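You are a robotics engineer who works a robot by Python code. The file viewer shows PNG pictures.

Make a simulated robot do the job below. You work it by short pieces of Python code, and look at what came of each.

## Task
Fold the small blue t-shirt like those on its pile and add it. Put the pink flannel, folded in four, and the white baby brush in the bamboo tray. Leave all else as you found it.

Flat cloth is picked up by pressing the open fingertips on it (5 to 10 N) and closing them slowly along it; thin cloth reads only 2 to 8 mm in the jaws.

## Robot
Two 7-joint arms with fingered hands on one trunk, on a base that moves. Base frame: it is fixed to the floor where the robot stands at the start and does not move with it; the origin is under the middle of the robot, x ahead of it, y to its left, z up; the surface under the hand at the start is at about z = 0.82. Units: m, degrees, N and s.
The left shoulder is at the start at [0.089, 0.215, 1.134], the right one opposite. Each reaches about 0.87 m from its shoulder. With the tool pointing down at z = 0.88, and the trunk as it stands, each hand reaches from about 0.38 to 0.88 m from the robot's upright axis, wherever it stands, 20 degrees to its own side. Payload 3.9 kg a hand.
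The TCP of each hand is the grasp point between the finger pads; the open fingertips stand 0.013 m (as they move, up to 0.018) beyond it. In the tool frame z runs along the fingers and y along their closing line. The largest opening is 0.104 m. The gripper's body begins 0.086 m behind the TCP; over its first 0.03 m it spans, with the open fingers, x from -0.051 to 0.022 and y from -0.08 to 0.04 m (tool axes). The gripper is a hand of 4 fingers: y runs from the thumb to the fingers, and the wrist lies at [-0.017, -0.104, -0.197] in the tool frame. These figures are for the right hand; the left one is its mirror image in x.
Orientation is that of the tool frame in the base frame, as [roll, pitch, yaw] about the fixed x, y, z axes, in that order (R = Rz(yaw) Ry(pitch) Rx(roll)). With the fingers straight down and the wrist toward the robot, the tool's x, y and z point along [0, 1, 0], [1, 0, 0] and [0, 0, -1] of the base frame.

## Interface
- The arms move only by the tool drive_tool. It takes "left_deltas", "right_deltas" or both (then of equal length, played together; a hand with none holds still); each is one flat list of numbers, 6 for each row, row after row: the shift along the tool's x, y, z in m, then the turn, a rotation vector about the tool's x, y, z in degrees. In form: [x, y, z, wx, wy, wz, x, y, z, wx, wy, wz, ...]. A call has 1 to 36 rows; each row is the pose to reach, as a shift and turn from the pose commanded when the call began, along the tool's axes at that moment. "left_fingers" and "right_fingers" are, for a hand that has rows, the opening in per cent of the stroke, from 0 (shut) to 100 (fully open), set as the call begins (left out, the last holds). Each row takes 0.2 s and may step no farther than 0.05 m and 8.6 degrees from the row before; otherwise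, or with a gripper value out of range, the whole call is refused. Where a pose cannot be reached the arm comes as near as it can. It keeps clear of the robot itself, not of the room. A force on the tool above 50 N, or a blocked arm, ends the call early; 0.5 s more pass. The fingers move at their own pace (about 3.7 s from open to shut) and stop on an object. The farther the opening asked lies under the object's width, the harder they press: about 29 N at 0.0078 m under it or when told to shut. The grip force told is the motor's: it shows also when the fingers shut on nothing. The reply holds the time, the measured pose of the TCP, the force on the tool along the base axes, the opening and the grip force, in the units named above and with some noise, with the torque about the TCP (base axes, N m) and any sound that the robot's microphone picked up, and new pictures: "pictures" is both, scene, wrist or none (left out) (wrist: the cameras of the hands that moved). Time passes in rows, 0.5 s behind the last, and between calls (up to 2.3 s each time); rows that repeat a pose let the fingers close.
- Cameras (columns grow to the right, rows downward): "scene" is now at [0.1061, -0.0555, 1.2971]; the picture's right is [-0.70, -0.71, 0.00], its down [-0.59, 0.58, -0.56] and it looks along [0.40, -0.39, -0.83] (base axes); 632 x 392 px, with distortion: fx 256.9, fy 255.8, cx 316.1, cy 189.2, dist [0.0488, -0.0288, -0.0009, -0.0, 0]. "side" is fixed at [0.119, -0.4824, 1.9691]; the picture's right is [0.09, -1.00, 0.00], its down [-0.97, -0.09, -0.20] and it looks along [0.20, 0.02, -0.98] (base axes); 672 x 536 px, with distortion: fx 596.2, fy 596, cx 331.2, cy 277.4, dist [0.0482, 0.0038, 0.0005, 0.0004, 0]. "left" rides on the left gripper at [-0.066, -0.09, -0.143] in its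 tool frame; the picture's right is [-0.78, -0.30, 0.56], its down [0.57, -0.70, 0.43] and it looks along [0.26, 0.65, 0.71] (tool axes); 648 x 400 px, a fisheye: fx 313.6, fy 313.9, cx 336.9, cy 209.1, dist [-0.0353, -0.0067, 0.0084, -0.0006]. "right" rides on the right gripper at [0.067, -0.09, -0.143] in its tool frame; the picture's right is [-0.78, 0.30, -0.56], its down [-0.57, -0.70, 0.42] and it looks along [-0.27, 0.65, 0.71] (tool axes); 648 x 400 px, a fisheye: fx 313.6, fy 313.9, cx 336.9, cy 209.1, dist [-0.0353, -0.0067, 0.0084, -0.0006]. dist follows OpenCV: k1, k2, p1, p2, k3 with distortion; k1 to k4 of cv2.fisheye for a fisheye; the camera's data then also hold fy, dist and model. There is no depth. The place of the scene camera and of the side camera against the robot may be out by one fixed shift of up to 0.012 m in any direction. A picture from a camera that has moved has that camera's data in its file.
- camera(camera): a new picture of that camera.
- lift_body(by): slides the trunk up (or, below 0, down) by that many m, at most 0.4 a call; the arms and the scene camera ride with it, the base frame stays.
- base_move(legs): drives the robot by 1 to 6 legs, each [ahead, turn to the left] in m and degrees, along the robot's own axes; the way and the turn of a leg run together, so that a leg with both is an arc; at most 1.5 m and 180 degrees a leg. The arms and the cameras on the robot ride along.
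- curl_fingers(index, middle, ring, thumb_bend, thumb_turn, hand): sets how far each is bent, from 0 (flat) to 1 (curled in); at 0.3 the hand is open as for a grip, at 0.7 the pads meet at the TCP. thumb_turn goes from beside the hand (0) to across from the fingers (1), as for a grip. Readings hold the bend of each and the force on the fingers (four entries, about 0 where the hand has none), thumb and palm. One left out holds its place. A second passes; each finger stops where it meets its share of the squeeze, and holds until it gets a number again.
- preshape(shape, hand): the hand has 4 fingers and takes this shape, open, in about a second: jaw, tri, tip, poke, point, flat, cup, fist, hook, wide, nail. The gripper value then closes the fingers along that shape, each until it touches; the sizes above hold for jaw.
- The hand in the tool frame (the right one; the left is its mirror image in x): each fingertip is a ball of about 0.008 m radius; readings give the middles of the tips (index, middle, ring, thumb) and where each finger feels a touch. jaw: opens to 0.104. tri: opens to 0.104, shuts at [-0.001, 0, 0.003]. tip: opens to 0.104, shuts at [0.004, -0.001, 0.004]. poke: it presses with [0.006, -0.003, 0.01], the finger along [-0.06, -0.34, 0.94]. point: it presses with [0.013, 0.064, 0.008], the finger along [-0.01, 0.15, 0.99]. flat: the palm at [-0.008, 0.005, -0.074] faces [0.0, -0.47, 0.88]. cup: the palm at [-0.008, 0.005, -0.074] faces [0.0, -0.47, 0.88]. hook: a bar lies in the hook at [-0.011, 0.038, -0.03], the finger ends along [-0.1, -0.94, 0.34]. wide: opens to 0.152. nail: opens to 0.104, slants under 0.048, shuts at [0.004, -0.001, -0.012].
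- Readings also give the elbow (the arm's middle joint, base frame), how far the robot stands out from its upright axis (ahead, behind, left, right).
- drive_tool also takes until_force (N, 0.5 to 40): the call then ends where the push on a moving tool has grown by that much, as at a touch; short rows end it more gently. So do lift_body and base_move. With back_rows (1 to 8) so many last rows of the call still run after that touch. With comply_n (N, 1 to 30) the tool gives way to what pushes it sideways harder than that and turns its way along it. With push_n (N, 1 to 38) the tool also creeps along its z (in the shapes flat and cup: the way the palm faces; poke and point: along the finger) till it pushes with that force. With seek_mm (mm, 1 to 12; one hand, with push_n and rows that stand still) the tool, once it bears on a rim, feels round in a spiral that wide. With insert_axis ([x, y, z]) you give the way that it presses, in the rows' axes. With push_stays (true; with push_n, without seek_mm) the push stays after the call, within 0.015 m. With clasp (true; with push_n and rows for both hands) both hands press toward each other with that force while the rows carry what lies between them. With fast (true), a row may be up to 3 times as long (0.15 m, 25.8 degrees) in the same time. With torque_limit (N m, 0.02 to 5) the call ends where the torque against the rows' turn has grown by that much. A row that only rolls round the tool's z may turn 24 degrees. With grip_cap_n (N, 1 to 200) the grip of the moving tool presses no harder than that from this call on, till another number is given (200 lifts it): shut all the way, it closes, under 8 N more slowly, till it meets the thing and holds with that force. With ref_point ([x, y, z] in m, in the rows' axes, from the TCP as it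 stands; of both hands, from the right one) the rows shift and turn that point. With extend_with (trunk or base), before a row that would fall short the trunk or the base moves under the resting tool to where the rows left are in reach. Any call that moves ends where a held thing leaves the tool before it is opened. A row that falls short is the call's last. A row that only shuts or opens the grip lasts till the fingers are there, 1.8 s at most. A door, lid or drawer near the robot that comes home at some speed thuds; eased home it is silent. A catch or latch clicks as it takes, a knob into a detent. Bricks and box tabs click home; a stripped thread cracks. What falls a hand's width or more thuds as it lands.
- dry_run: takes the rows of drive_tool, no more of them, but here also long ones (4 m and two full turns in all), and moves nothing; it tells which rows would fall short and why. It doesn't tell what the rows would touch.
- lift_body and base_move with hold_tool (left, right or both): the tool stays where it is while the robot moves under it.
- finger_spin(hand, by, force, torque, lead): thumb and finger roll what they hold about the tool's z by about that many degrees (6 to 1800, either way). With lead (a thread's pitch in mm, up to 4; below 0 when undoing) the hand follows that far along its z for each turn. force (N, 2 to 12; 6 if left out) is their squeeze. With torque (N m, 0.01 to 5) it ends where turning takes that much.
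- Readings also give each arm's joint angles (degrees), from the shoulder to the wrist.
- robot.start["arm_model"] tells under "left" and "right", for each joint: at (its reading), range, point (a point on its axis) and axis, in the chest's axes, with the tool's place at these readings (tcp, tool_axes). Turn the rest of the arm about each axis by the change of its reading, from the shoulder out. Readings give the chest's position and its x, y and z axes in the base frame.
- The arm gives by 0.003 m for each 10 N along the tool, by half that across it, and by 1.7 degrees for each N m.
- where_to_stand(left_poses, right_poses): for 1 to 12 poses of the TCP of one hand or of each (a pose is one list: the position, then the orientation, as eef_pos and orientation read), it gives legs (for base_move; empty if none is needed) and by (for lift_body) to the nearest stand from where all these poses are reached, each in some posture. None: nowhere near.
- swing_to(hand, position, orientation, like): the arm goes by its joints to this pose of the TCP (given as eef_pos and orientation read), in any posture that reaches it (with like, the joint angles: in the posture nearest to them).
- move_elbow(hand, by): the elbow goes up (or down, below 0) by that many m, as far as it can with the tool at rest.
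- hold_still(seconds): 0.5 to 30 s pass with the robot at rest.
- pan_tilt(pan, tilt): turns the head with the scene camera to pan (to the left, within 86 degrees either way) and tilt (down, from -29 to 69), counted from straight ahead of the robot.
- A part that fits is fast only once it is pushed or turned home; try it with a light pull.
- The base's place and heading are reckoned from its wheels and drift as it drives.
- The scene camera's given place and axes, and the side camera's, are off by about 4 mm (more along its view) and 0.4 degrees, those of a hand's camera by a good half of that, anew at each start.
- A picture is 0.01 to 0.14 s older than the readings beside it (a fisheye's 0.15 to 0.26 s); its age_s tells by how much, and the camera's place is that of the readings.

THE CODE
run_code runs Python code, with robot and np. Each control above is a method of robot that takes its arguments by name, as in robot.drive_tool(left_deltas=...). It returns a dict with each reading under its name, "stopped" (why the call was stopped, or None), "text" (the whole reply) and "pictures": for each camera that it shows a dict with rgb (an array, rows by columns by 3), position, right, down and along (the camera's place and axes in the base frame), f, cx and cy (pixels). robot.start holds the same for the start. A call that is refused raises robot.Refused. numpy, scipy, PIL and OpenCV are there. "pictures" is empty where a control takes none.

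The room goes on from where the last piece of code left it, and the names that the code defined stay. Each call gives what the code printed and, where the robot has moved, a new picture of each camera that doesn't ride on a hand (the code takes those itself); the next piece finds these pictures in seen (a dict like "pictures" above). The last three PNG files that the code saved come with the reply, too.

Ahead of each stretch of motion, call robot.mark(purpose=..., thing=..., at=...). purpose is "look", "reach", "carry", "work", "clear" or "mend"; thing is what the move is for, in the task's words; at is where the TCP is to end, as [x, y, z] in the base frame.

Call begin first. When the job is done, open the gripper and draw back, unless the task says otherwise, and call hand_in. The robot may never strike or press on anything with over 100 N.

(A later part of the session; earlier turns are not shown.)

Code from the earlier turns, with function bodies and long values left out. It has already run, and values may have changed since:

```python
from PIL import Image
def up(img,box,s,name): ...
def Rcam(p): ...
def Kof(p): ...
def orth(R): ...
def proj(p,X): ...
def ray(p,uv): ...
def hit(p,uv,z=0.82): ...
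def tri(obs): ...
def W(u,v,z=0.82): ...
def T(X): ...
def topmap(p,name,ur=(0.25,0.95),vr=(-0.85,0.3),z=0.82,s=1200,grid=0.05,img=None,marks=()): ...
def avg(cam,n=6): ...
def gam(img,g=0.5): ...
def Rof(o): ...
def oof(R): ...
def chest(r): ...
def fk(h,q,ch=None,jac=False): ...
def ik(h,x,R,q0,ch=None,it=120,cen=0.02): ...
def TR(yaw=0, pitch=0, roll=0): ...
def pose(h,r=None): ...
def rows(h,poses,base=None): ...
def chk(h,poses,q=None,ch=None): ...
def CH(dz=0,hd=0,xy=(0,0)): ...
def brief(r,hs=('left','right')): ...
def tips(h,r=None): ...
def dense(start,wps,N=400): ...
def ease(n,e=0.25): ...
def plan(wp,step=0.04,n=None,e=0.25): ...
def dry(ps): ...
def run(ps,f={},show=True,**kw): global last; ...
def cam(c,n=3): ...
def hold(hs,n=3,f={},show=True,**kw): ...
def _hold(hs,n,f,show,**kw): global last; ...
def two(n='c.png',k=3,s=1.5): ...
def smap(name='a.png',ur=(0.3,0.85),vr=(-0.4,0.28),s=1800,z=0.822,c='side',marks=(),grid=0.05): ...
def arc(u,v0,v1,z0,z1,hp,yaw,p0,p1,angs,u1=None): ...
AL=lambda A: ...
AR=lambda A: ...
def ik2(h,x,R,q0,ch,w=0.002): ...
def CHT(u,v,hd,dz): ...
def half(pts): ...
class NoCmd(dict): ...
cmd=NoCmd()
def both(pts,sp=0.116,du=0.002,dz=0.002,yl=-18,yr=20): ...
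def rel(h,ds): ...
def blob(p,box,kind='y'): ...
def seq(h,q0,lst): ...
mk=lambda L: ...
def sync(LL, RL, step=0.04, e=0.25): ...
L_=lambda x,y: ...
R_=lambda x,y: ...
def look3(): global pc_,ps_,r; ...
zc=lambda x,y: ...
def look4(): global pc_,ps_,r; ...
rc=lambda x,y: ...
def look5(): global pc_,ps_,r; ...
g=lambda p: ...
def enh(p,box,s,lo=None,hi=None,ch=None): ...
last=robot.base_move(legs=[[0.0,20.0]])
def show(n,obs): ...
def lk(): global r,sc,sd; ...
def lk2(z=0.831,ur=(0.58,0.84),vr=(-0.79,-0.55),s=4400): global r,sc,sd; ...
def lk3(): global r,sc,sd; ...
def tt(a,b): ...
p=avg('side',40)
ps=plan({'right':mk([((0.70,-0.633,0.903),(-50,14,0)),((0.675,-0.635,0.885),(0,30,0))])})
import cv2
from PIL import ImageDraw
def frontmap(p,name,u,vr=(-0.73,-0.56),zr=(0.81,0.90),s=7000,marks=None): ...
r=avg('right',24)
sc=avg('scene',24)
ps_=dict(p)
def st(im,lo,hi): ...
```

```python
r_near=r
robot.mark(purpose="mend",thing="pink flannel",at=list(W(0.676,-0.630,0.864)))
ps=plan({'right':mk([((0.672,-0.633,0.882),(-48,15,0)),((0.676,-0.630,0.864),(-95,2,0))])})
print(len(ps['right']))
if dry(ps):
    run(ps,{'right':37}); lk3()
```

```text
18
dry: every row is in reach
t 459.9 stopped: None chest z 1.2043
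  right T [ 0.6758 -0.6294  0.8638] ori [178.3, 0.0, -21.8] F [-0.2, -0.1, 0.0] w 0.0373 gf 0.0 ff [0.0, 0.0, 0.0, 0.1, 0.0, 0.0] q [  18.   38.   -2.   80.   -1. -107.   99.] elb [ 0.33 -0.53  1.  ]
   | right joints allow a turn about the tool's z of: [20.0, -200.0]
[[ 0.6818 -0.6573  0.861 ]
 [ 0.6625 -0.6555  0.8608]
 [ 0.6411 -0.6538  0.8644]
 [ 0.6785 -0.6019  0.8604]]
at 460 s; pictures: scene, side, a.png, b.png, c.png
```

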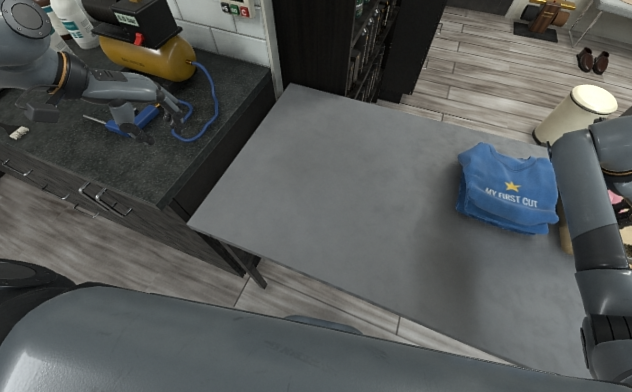

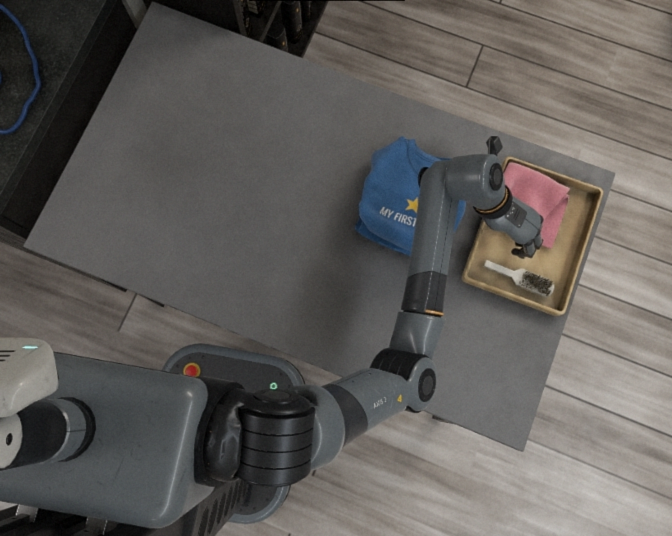

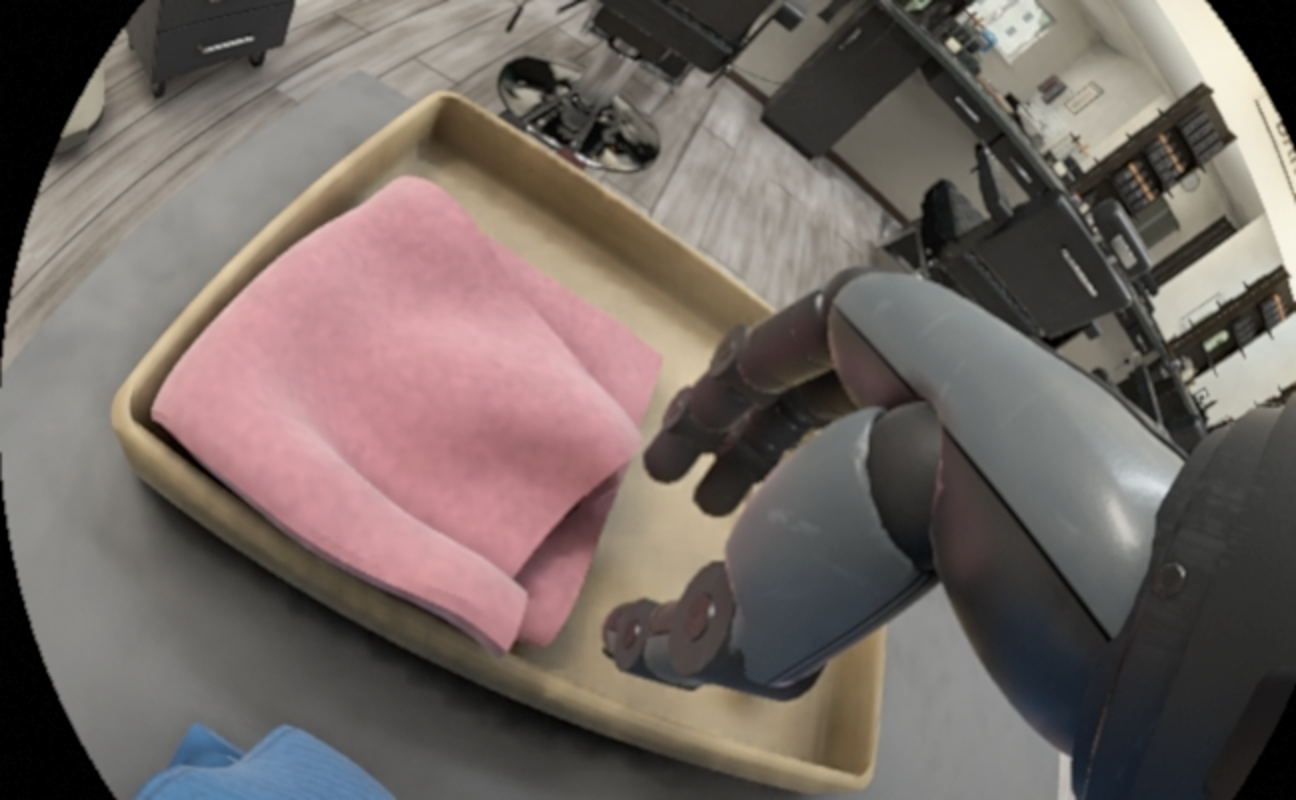

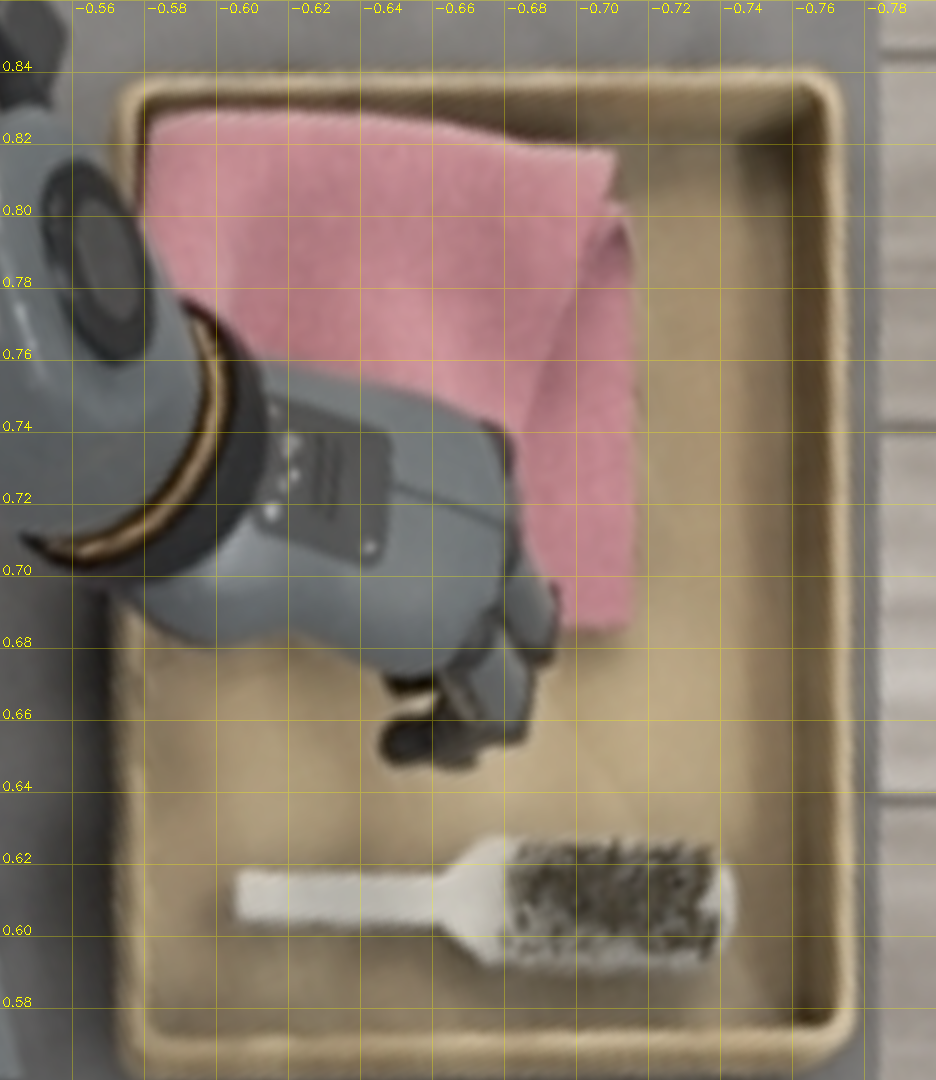

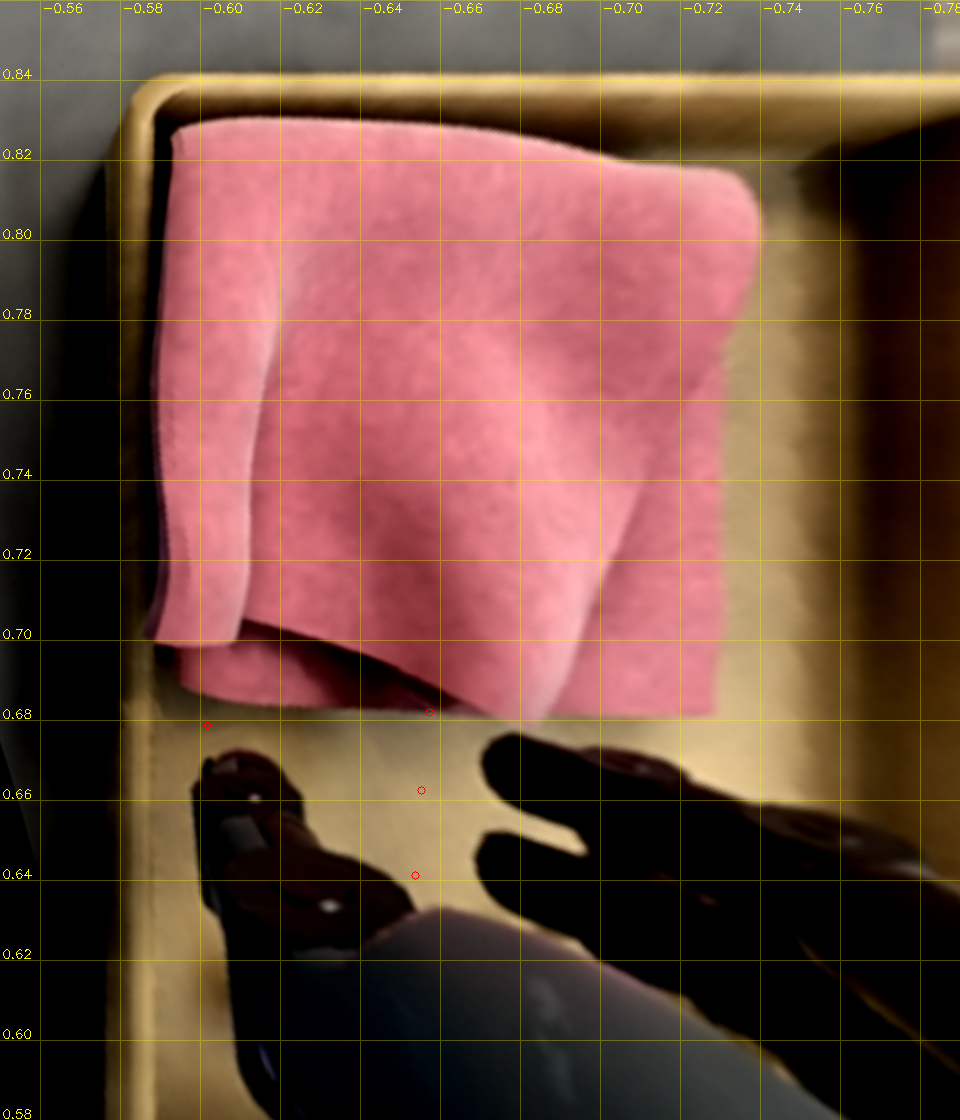

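```python
robot.mark(purpose="mend",thing="pink flannel",at=list(W(0.689,-0.630,0.842)))
ps={'right':mk([((0.678,-0.630,0.859),(-96,2,0)),((0.684,-0.630,0.857),(-97,2,0)),((0.689,-0.630,0.856),(-98,2,0)),((0.6895,-0.630,0.851),(-98,2,0)),((0.6895,-0.630,0.847),(-98,2,0))])}
run(ps,{'right':33})
hold(['right'],6,push_n=5,push_stays=True)
print(last['text'][:1500])
lk3()
```

```text
t 461.2 stopped: None chest z 1.2044
  right T [ 0.6898 -0.6305  0.8472] ori [177.8, 0.1, -24.8] F [0.2, -0.2, 0.6] w 0.0357 gf 0.0 ff [0.0, 0.1, 0.1, 0.0, 0.0, 0.0] q [  22.   36.   -4.   72.   -2. -105.  102.] elb [ 0.34 -0.52  1.  ]
   | right joints allow a turn about the tool's z of: [50.0, -180.0]
t 462.6 stopped: None chest z 1.2044
  right T [ 0.6896 -0.6305  0.8439] ori [177.7, -0.2, -24.8] F [0.2, -0.7, 4.9] w 0.0317 gf 0.1 ff [0.0, 0.0, 0.1, 0.1, 0.0, 0.1] q [  22.   36.   -4.   72.   -2. -104.  102.] elb [ 0.34 -0.51  1.  ]
   | left_mean force: [0.57, 0.16, -0.19]
   | right_mean force: [0.24, -0.43, 2.54]
   | right_still pressing with: 5
   | right joints allow a turn about the tool's z of: [50.0, -180.0]
time: 462.6
left_eef_pos: [0.4578, 0.1334, 1.0284]
left_orientation: [180.0, -0.3, 47.7]
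left_wrist_force: [0.5, 0.1, -0.2]
left_mean force: [0.57, 0.16, -0.19]
left_moment: [-0.03, 0.06, -0.04]
left_grip_width: 0.0352
left_grasp_force: 0.0
left_shape: jaw
left_bend: [0.56, 0.56, 0.56, 0.56, 1.0]
left_finger forces: [0.1, 0.1, 0.0, 0.0, 0.0, 0.1]
left_fingertips: [[-0.0089, 0.0256, 0.0045], [0.0115, 0.026, 0.0038], [0.032, 0.0258, -0.0002], [-0.0004, -0.0256, 0.0029]]
left_joint angles: [23.0, 137.9, -35.8, 131.1, 154.9, -28.7, -46.5]
left_elbow: [0.0941, 0.2318, 1.4081]
right_eef_pos: [0.4793, -0.8021, 0.8439]
right_orientation: [177.7, -0.2, -24.8]
right_wrist_force: [0.2, -0.7, 4.9]
right_mean force: [0.24, -0.43, 2.54]
right_still pressing with: 5
right_moment: [0.0, -0.03, 0.0]
right_grip_width: 0.0317
right_grasp_force: 0.1
right_shape: jaw
right_bend: [0.57, 0.57, 0.57, 0.58, 1.0]
right_finger forces: [0.0, 0.0, 0.1, 0.1, 0.0, 0.1]
right_fingertips: [[0.0087, 0.0245, 0.0053], [-0.0109, 0.0244, 0.0045], [-0.0323, 0.0255, 0.0006], [0.0001, -0.0249, 0.0028]]
right_joint angles: [21.5, 36.3, -4.1, 71.8, -1.8, -104.4, 102.5]
right_elbow: [0.1812, -0.5919, 0.9998]
right joints allow a turn about the tool's z of: [50.0, -180.0]
trunk travel left (down, up): [-0.657, 0.283]
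robot x, y, heading: [0.0115, -0.1938, -4.7]
stands out: [0.64, 0.24, 0.5, 0.63]
chest position: [0.0083, -0.1911, 1.2044]
chest axes: [[0.9963, -0.0862, 0.0005], [0.0862, 0.9963, -0.0006], [-0.0004, 0.0006
[[ 0.6947 -0.6562  0.8396]
 [ 0.6753 -0.6533  0.8403]
 [ 0.654  -0.6512  0.8442]
 [ 0.6932 -0.606   0.8401]]
at 463 s; pictures: scene, side, a.png, b.png, c.png
```

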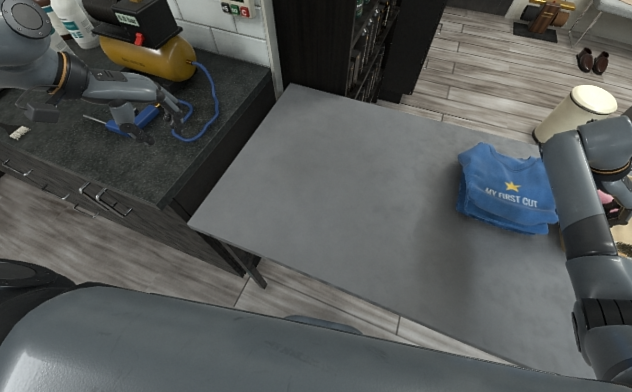

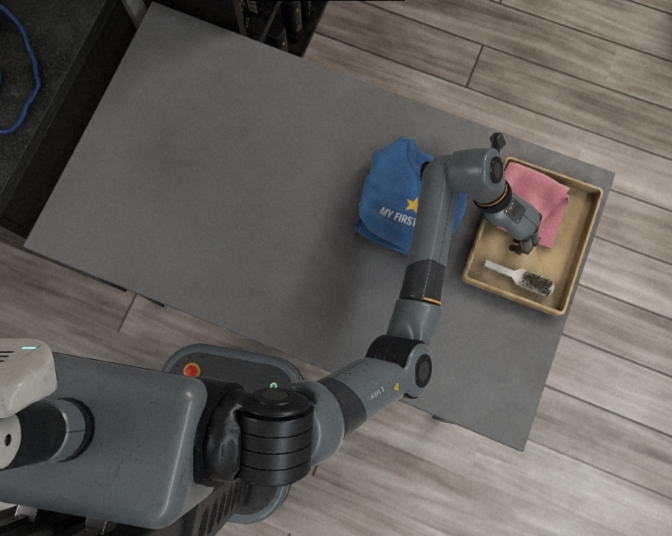

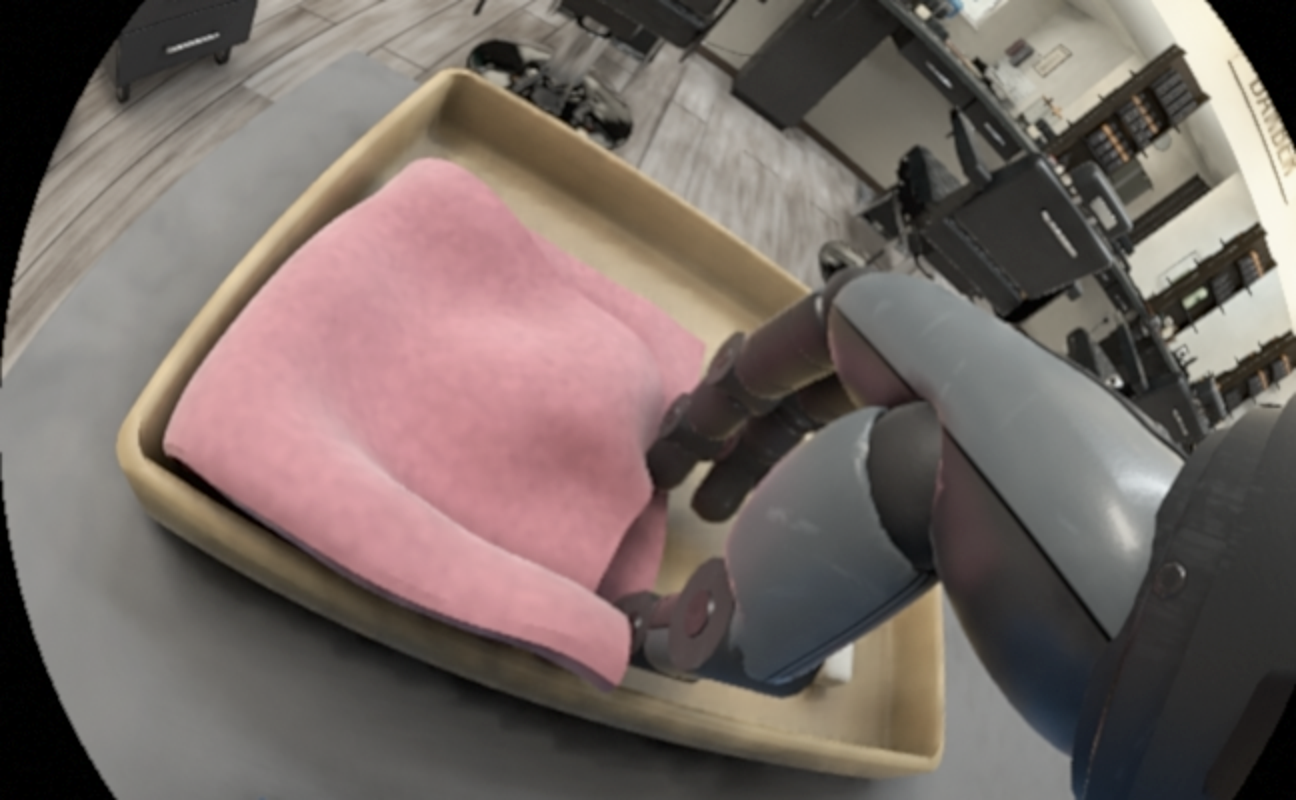

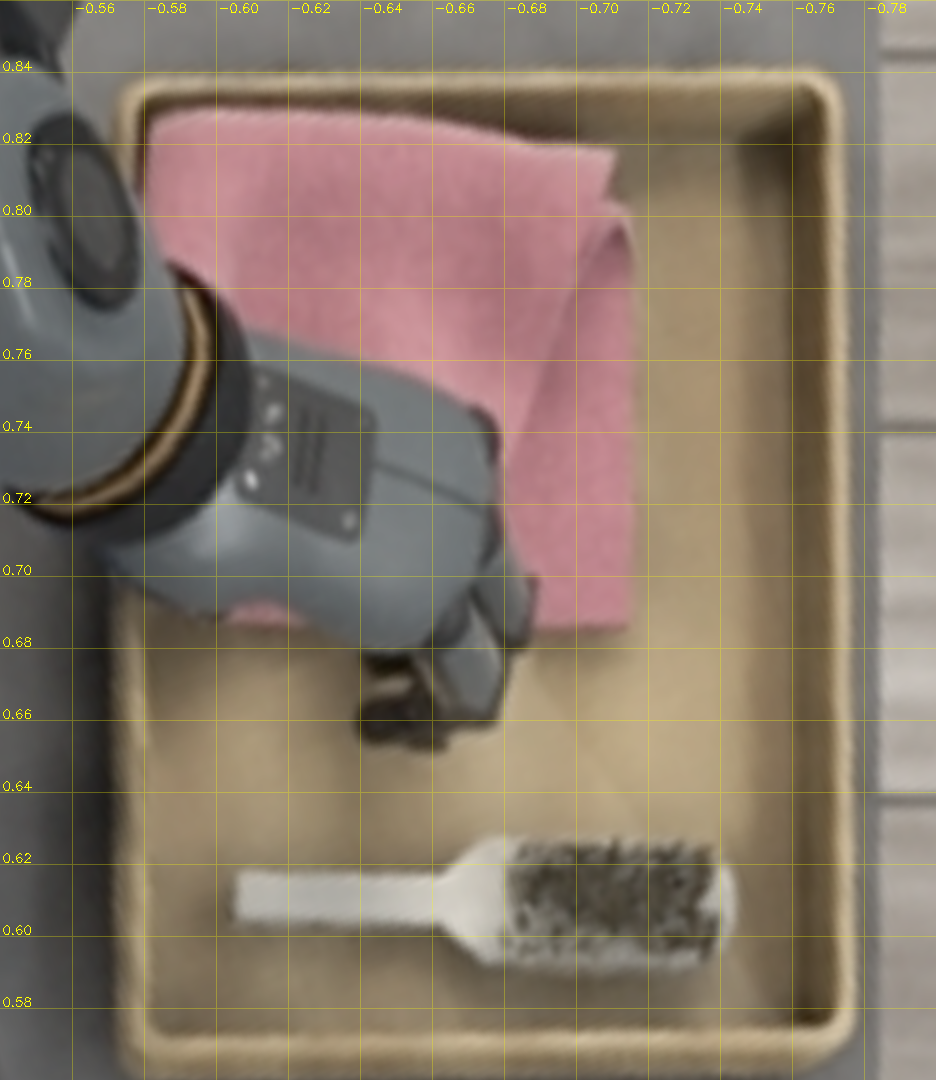

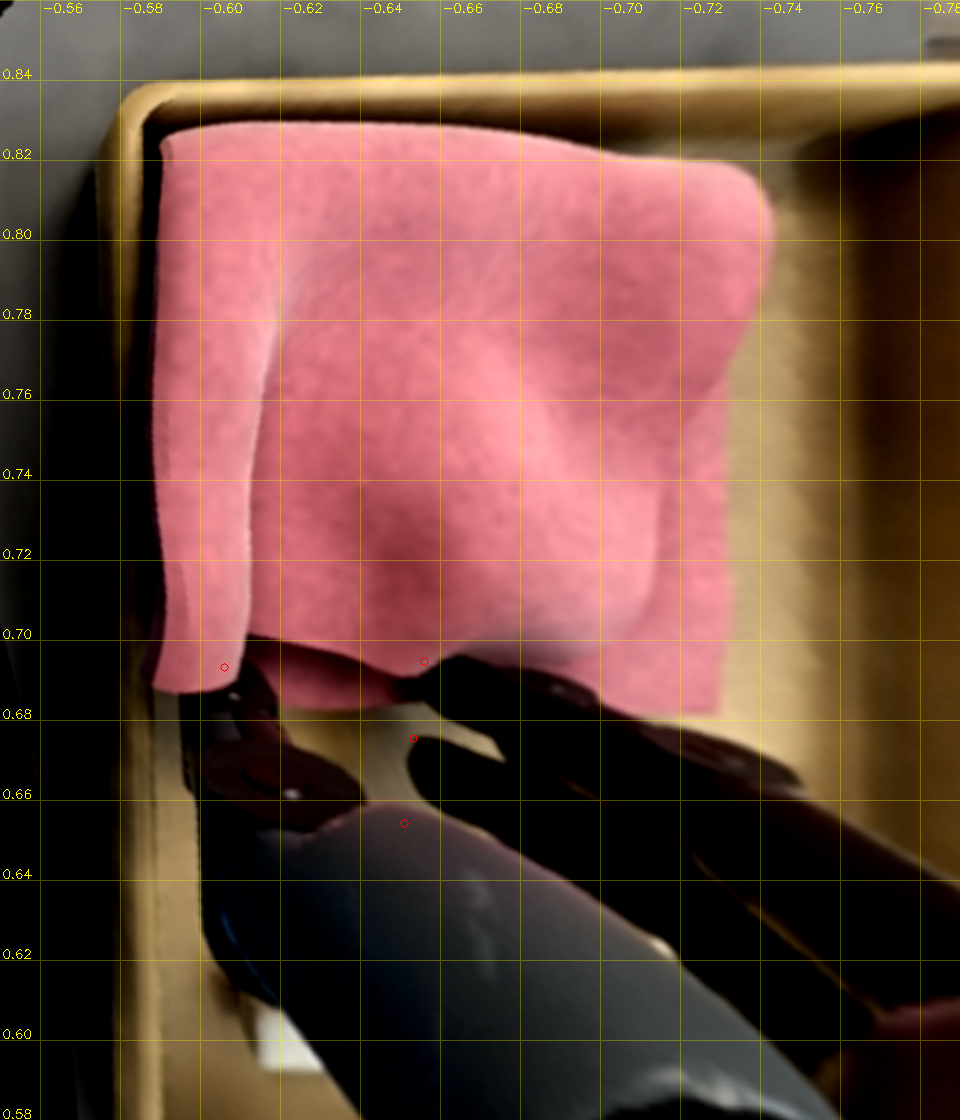

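```python
d=np.array([-0.139,-0.990,0])
S=[0.0025,0.005,0.0075,0.010,0.012,0.0125,0.0125]
run({'right':rel('right',[tuple(d*s) for s in S])},{'right':56},push_n=4.5,push_stays=True)
lk3()
```

```text
t 464.5 stopped: None chest z 1.2044
  right T [ 0.6874 -0.6433  0.8409] ori [177.8, 0.0, -24.8] F [-0.4, -0.4, 3.0] w 0.0285 gf 2.4 ff [0.1, 0.1, 0.0, 0.0, 0.0, 0.0] q [  21.   37.   -3.   71.   -1. -103.  102.] elb [ 0.34 -0.52  1.  ]
   | right_still pressing with: 4.5
   | right joints allow a turn about the tool's z of: [50.0, -180.0]
[[ 0.6934 -0.6655  0.8377]
 [ 0.6741 -0.6629  0.8382]
 [ 0.654  -0.6563  0.8429]
 [ 0.6907 -0.6232  0.8379]]
at 465 s; pictures: scene, side, a.png, b.png, c.png
```

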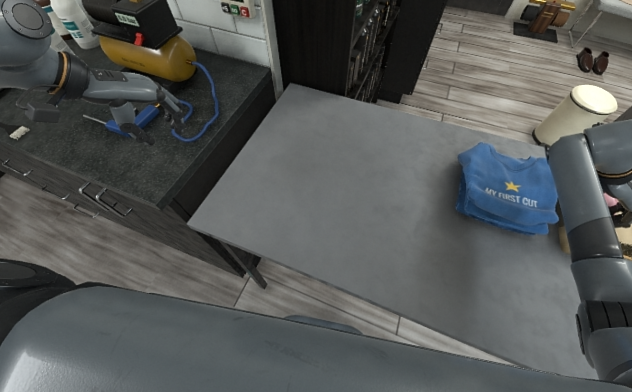

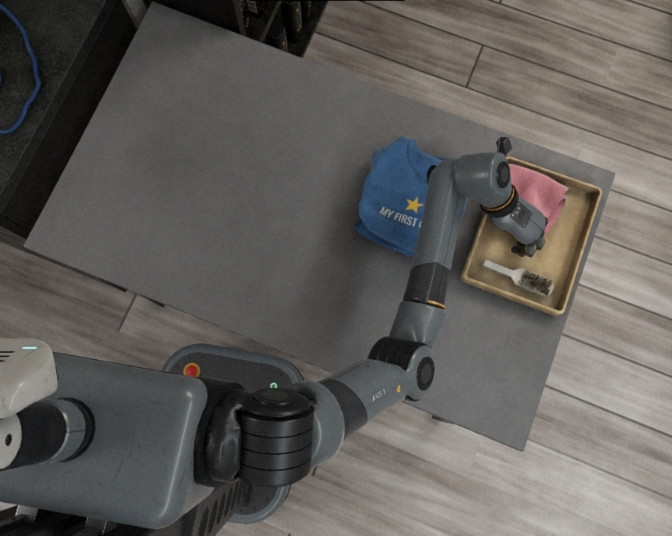

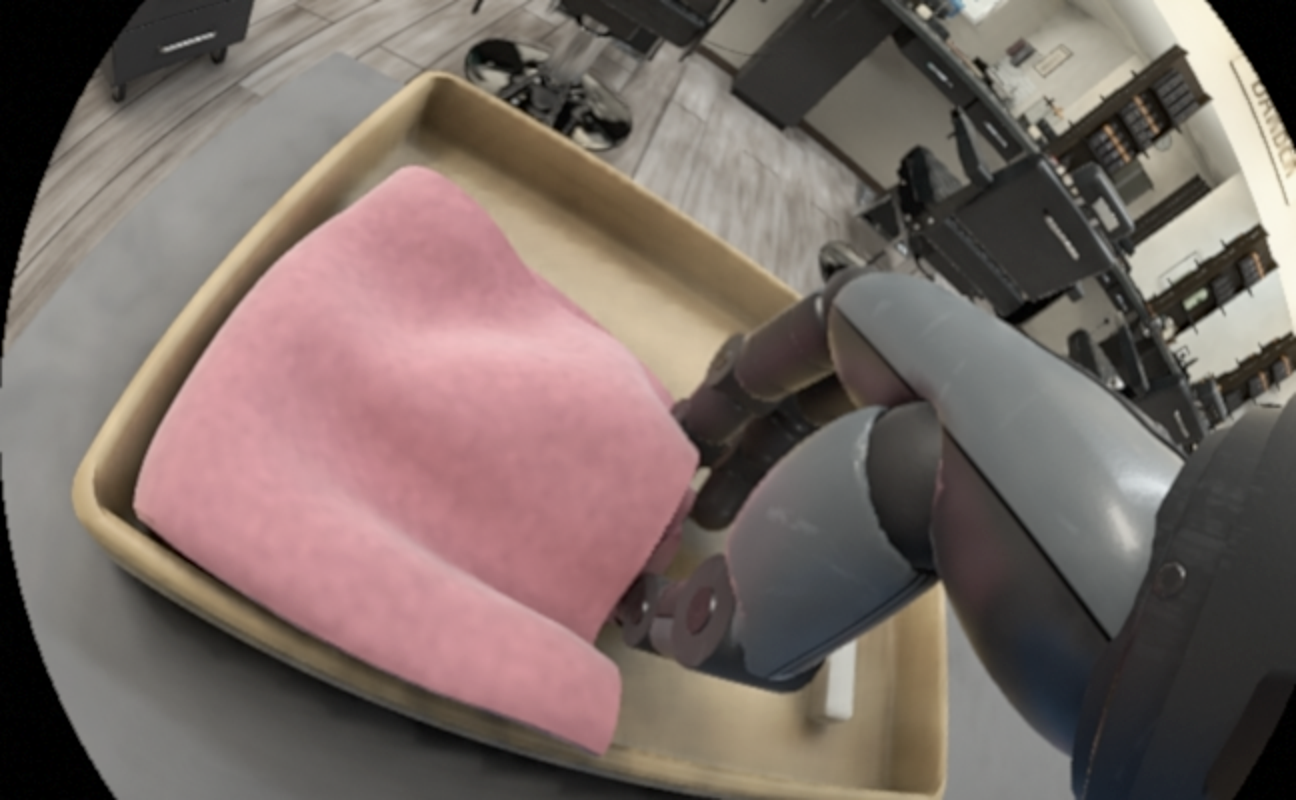

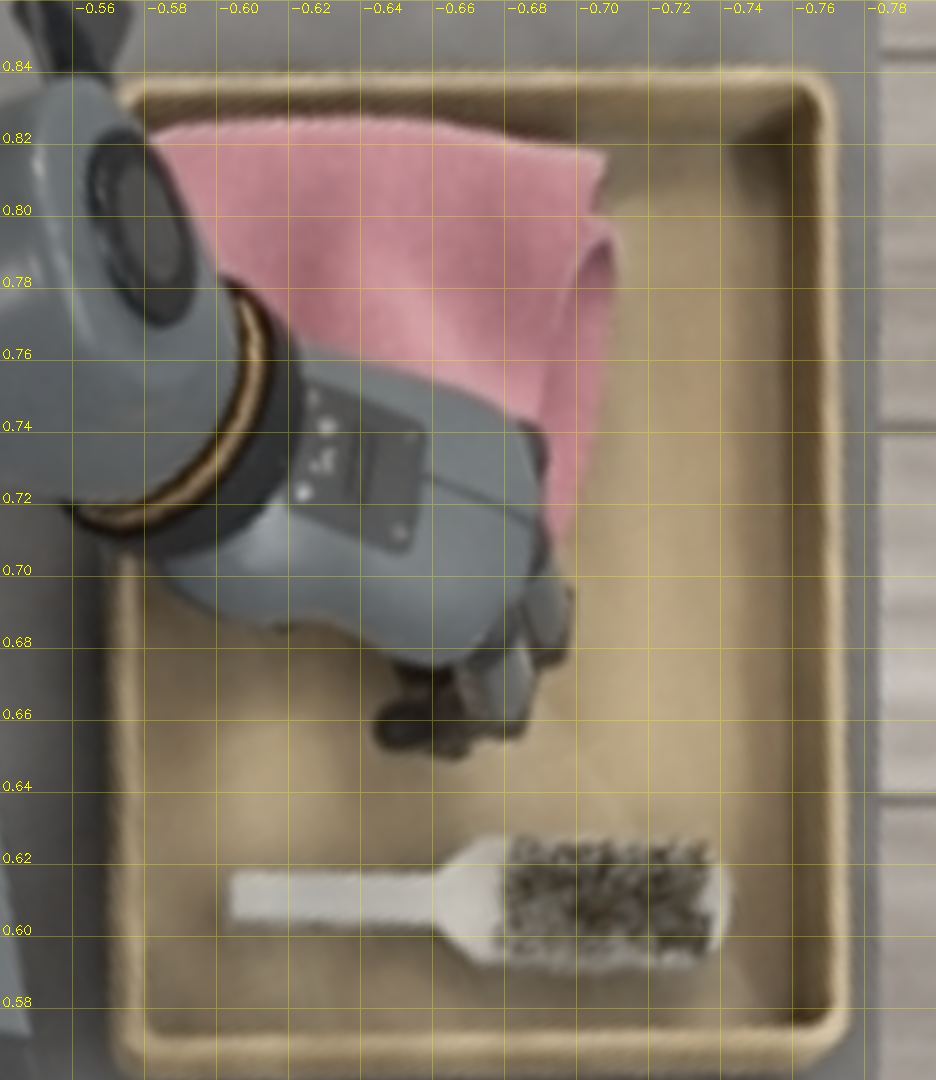

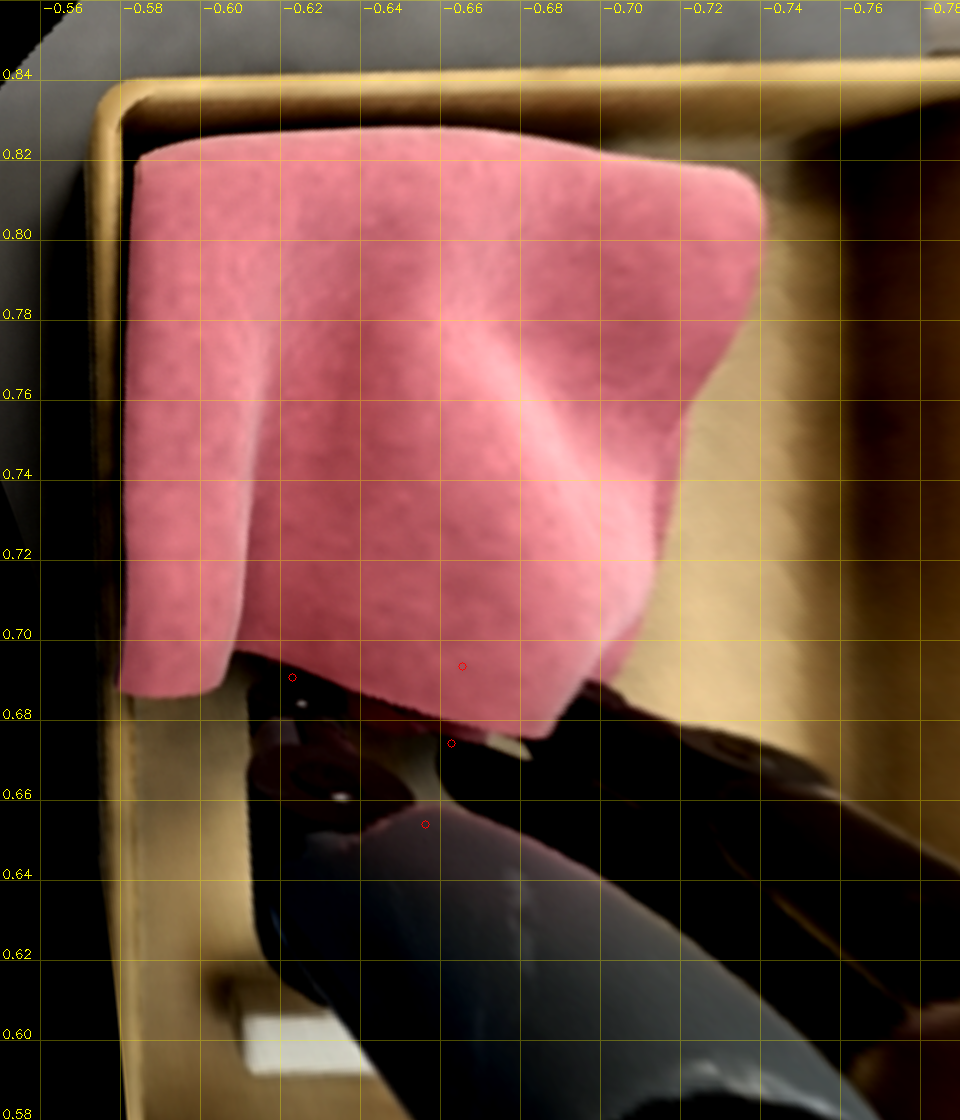

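```python
print('\n'.join(l for l in last['text'].split('\n') if not l.startswith('left')))
r=avg('right',12); enh(r,(270,170,420,370),6).save('a.png')
sc=avg('scene',12); enh(sc,(555,150,632,245),10).save('c.png')
```

```text
time: 464.5
right_eef_pos: [0.4735, -0.8137, 0.8409]
right_orientation: [177.8, 0.0, -24.8]
right_wrist_force: [-0.4, -0.4, 3.0]
right_still pressing with: 4.5
right_moment: [-0.03, -0.03, -0.01]
right_grip_width: 0.0285
right_grasp_force: 2.4
right_shape: jaw
right_bend: [0.6, 0.6, 0.62, 0.59, 1.0]
right_finger forces: [0.1, 0.1, 0.0, 0.0, 0.0, 0.0]
right_fingertips: [[0.0091, 0.021, 0.004], [-0.0104, 0.0211, 0.0035], [-0.0312, 0.0176, -0.0013], [0.0005, -0.0205, 0.0022]]
right_joint angles: [21.0, 37.1, -3.4, 71.0, -1.3, -103.1, 101.7]
right_elbow: [0.178, -0.595, 1.0008]
right joints allow a turn about the tool's z of: [50.0, -180.0]
trunk travel left (down, up): [-0.657, 0.283]
robot x, y, heading: [0.0115, -0.1938, -4.7]
stands out: [0.64, 0.24, 0.5, 0.64]
chest position: [0.0085, -0.1915, 1.2044]
chest axes: [[0.9963, -0.0861, 0.0003], [0.0861, 0.9963, -0.0002], [-0.0003, 0.0002, 1.0]]
head pan, tilt: [10.0, 57.9]
at 465 s; pictures: a.png, c.png
```

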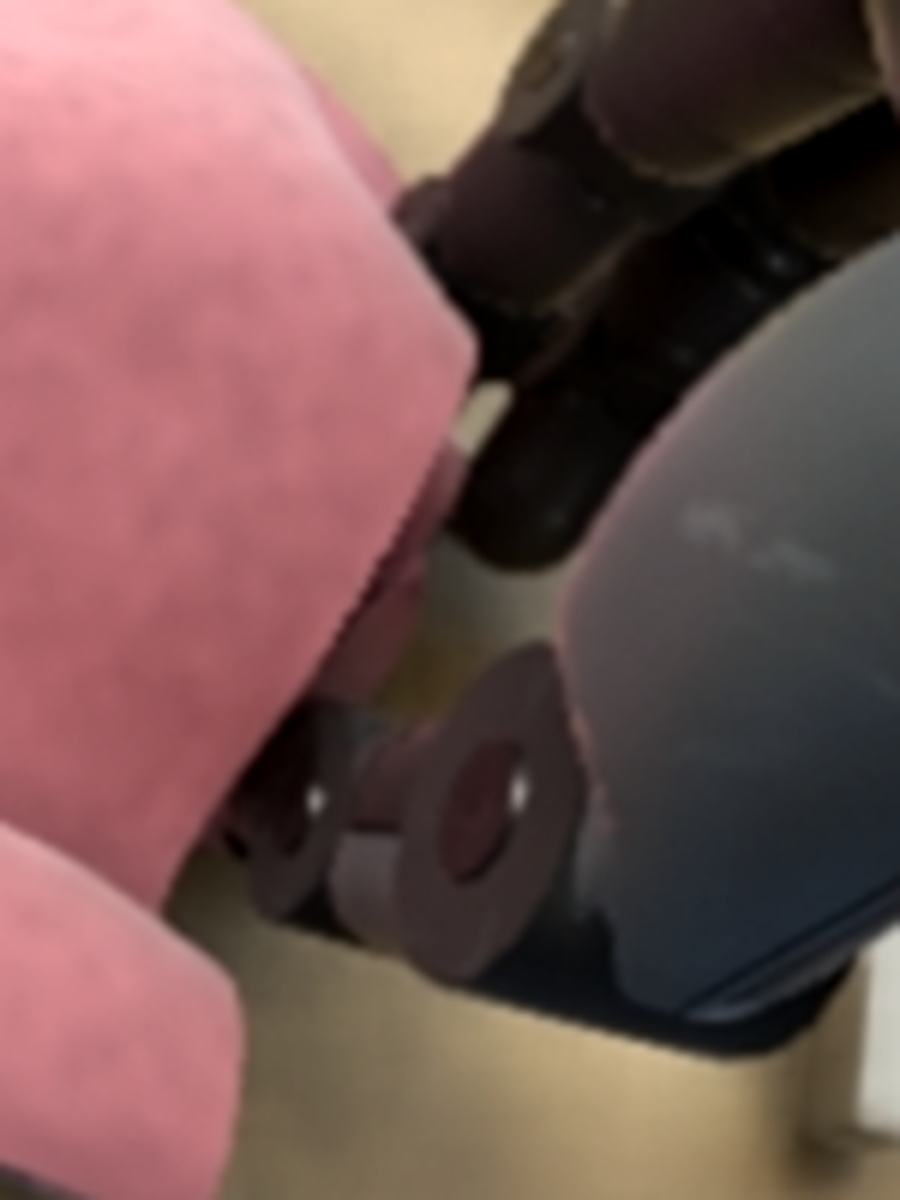

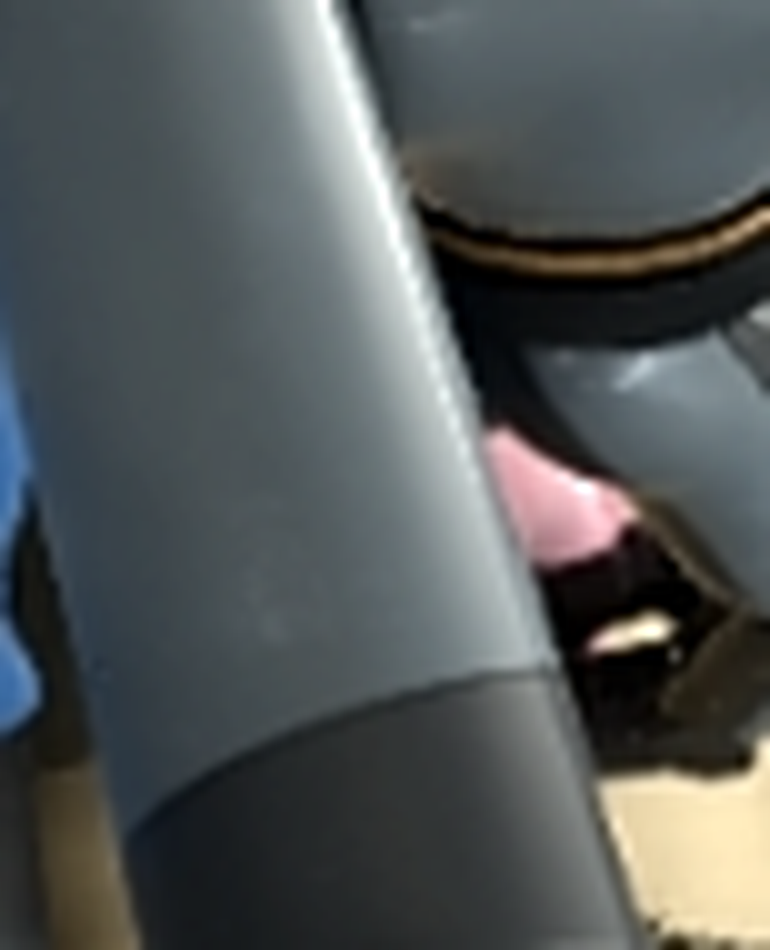

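```python
robot.mark(purpose="mend",thing="pink flannel",at=list(W(0.675,-0.635,0.885)))
cmd['right']=None
pre=mk([((0.6874,-0.6433,0.848),(-98,2,0)),((0.683,-0.6433,0.857),(-98,2,0)),((0.675,-0.643,0.868),(-96,3,0))])
cmd['right']=pre[-1]
rest=plan({'right':mk([((0.672,-0.638,0.888),(-48,16,0)),((0.675,-0.635,0.885),(0,30,0))])},e=0.15)['right']
cmd['right']=None
ps={'right':pre+rest}
print(len(ps['right']))
if dry(ps):
    run(ps,{'right':36}); lk3(); r=avg('right',20); frontmap(r,'a.png',0.703); sc=avg('scene',16); enh(sc,(555,150,632,235),12).save('c.png')
```

```text
20
dry: every row is in reach
t 469.6 stopped: None chest z 1.2036
  right T [ 0.6757 -0.6345  0.8829] ori [150.1, 0.1, 73.3] F [-0.3, -0.2, 1.3] w 0.0363 gf 0.1 ff [0.0, 0.0, 0.1, 0.0, 0.0, 0.0] q [-28.  60.   5.  99.   3. -10.  60.] elb [ 0.15 -0.64  1.07]
   | right joints allow a turn about the tool's z of: [230.0, -300.0]
[[ 0.7017 -0.6254  0.8925]
 [ 0.7009 -0.6456  0.893 ]
 [ 0.6981 -0.6658  0.8962]
 [ 0.6532 -0.634   0.8667]]
at 470 s; pictures: scene, side, b.png, a.png, c.png
```

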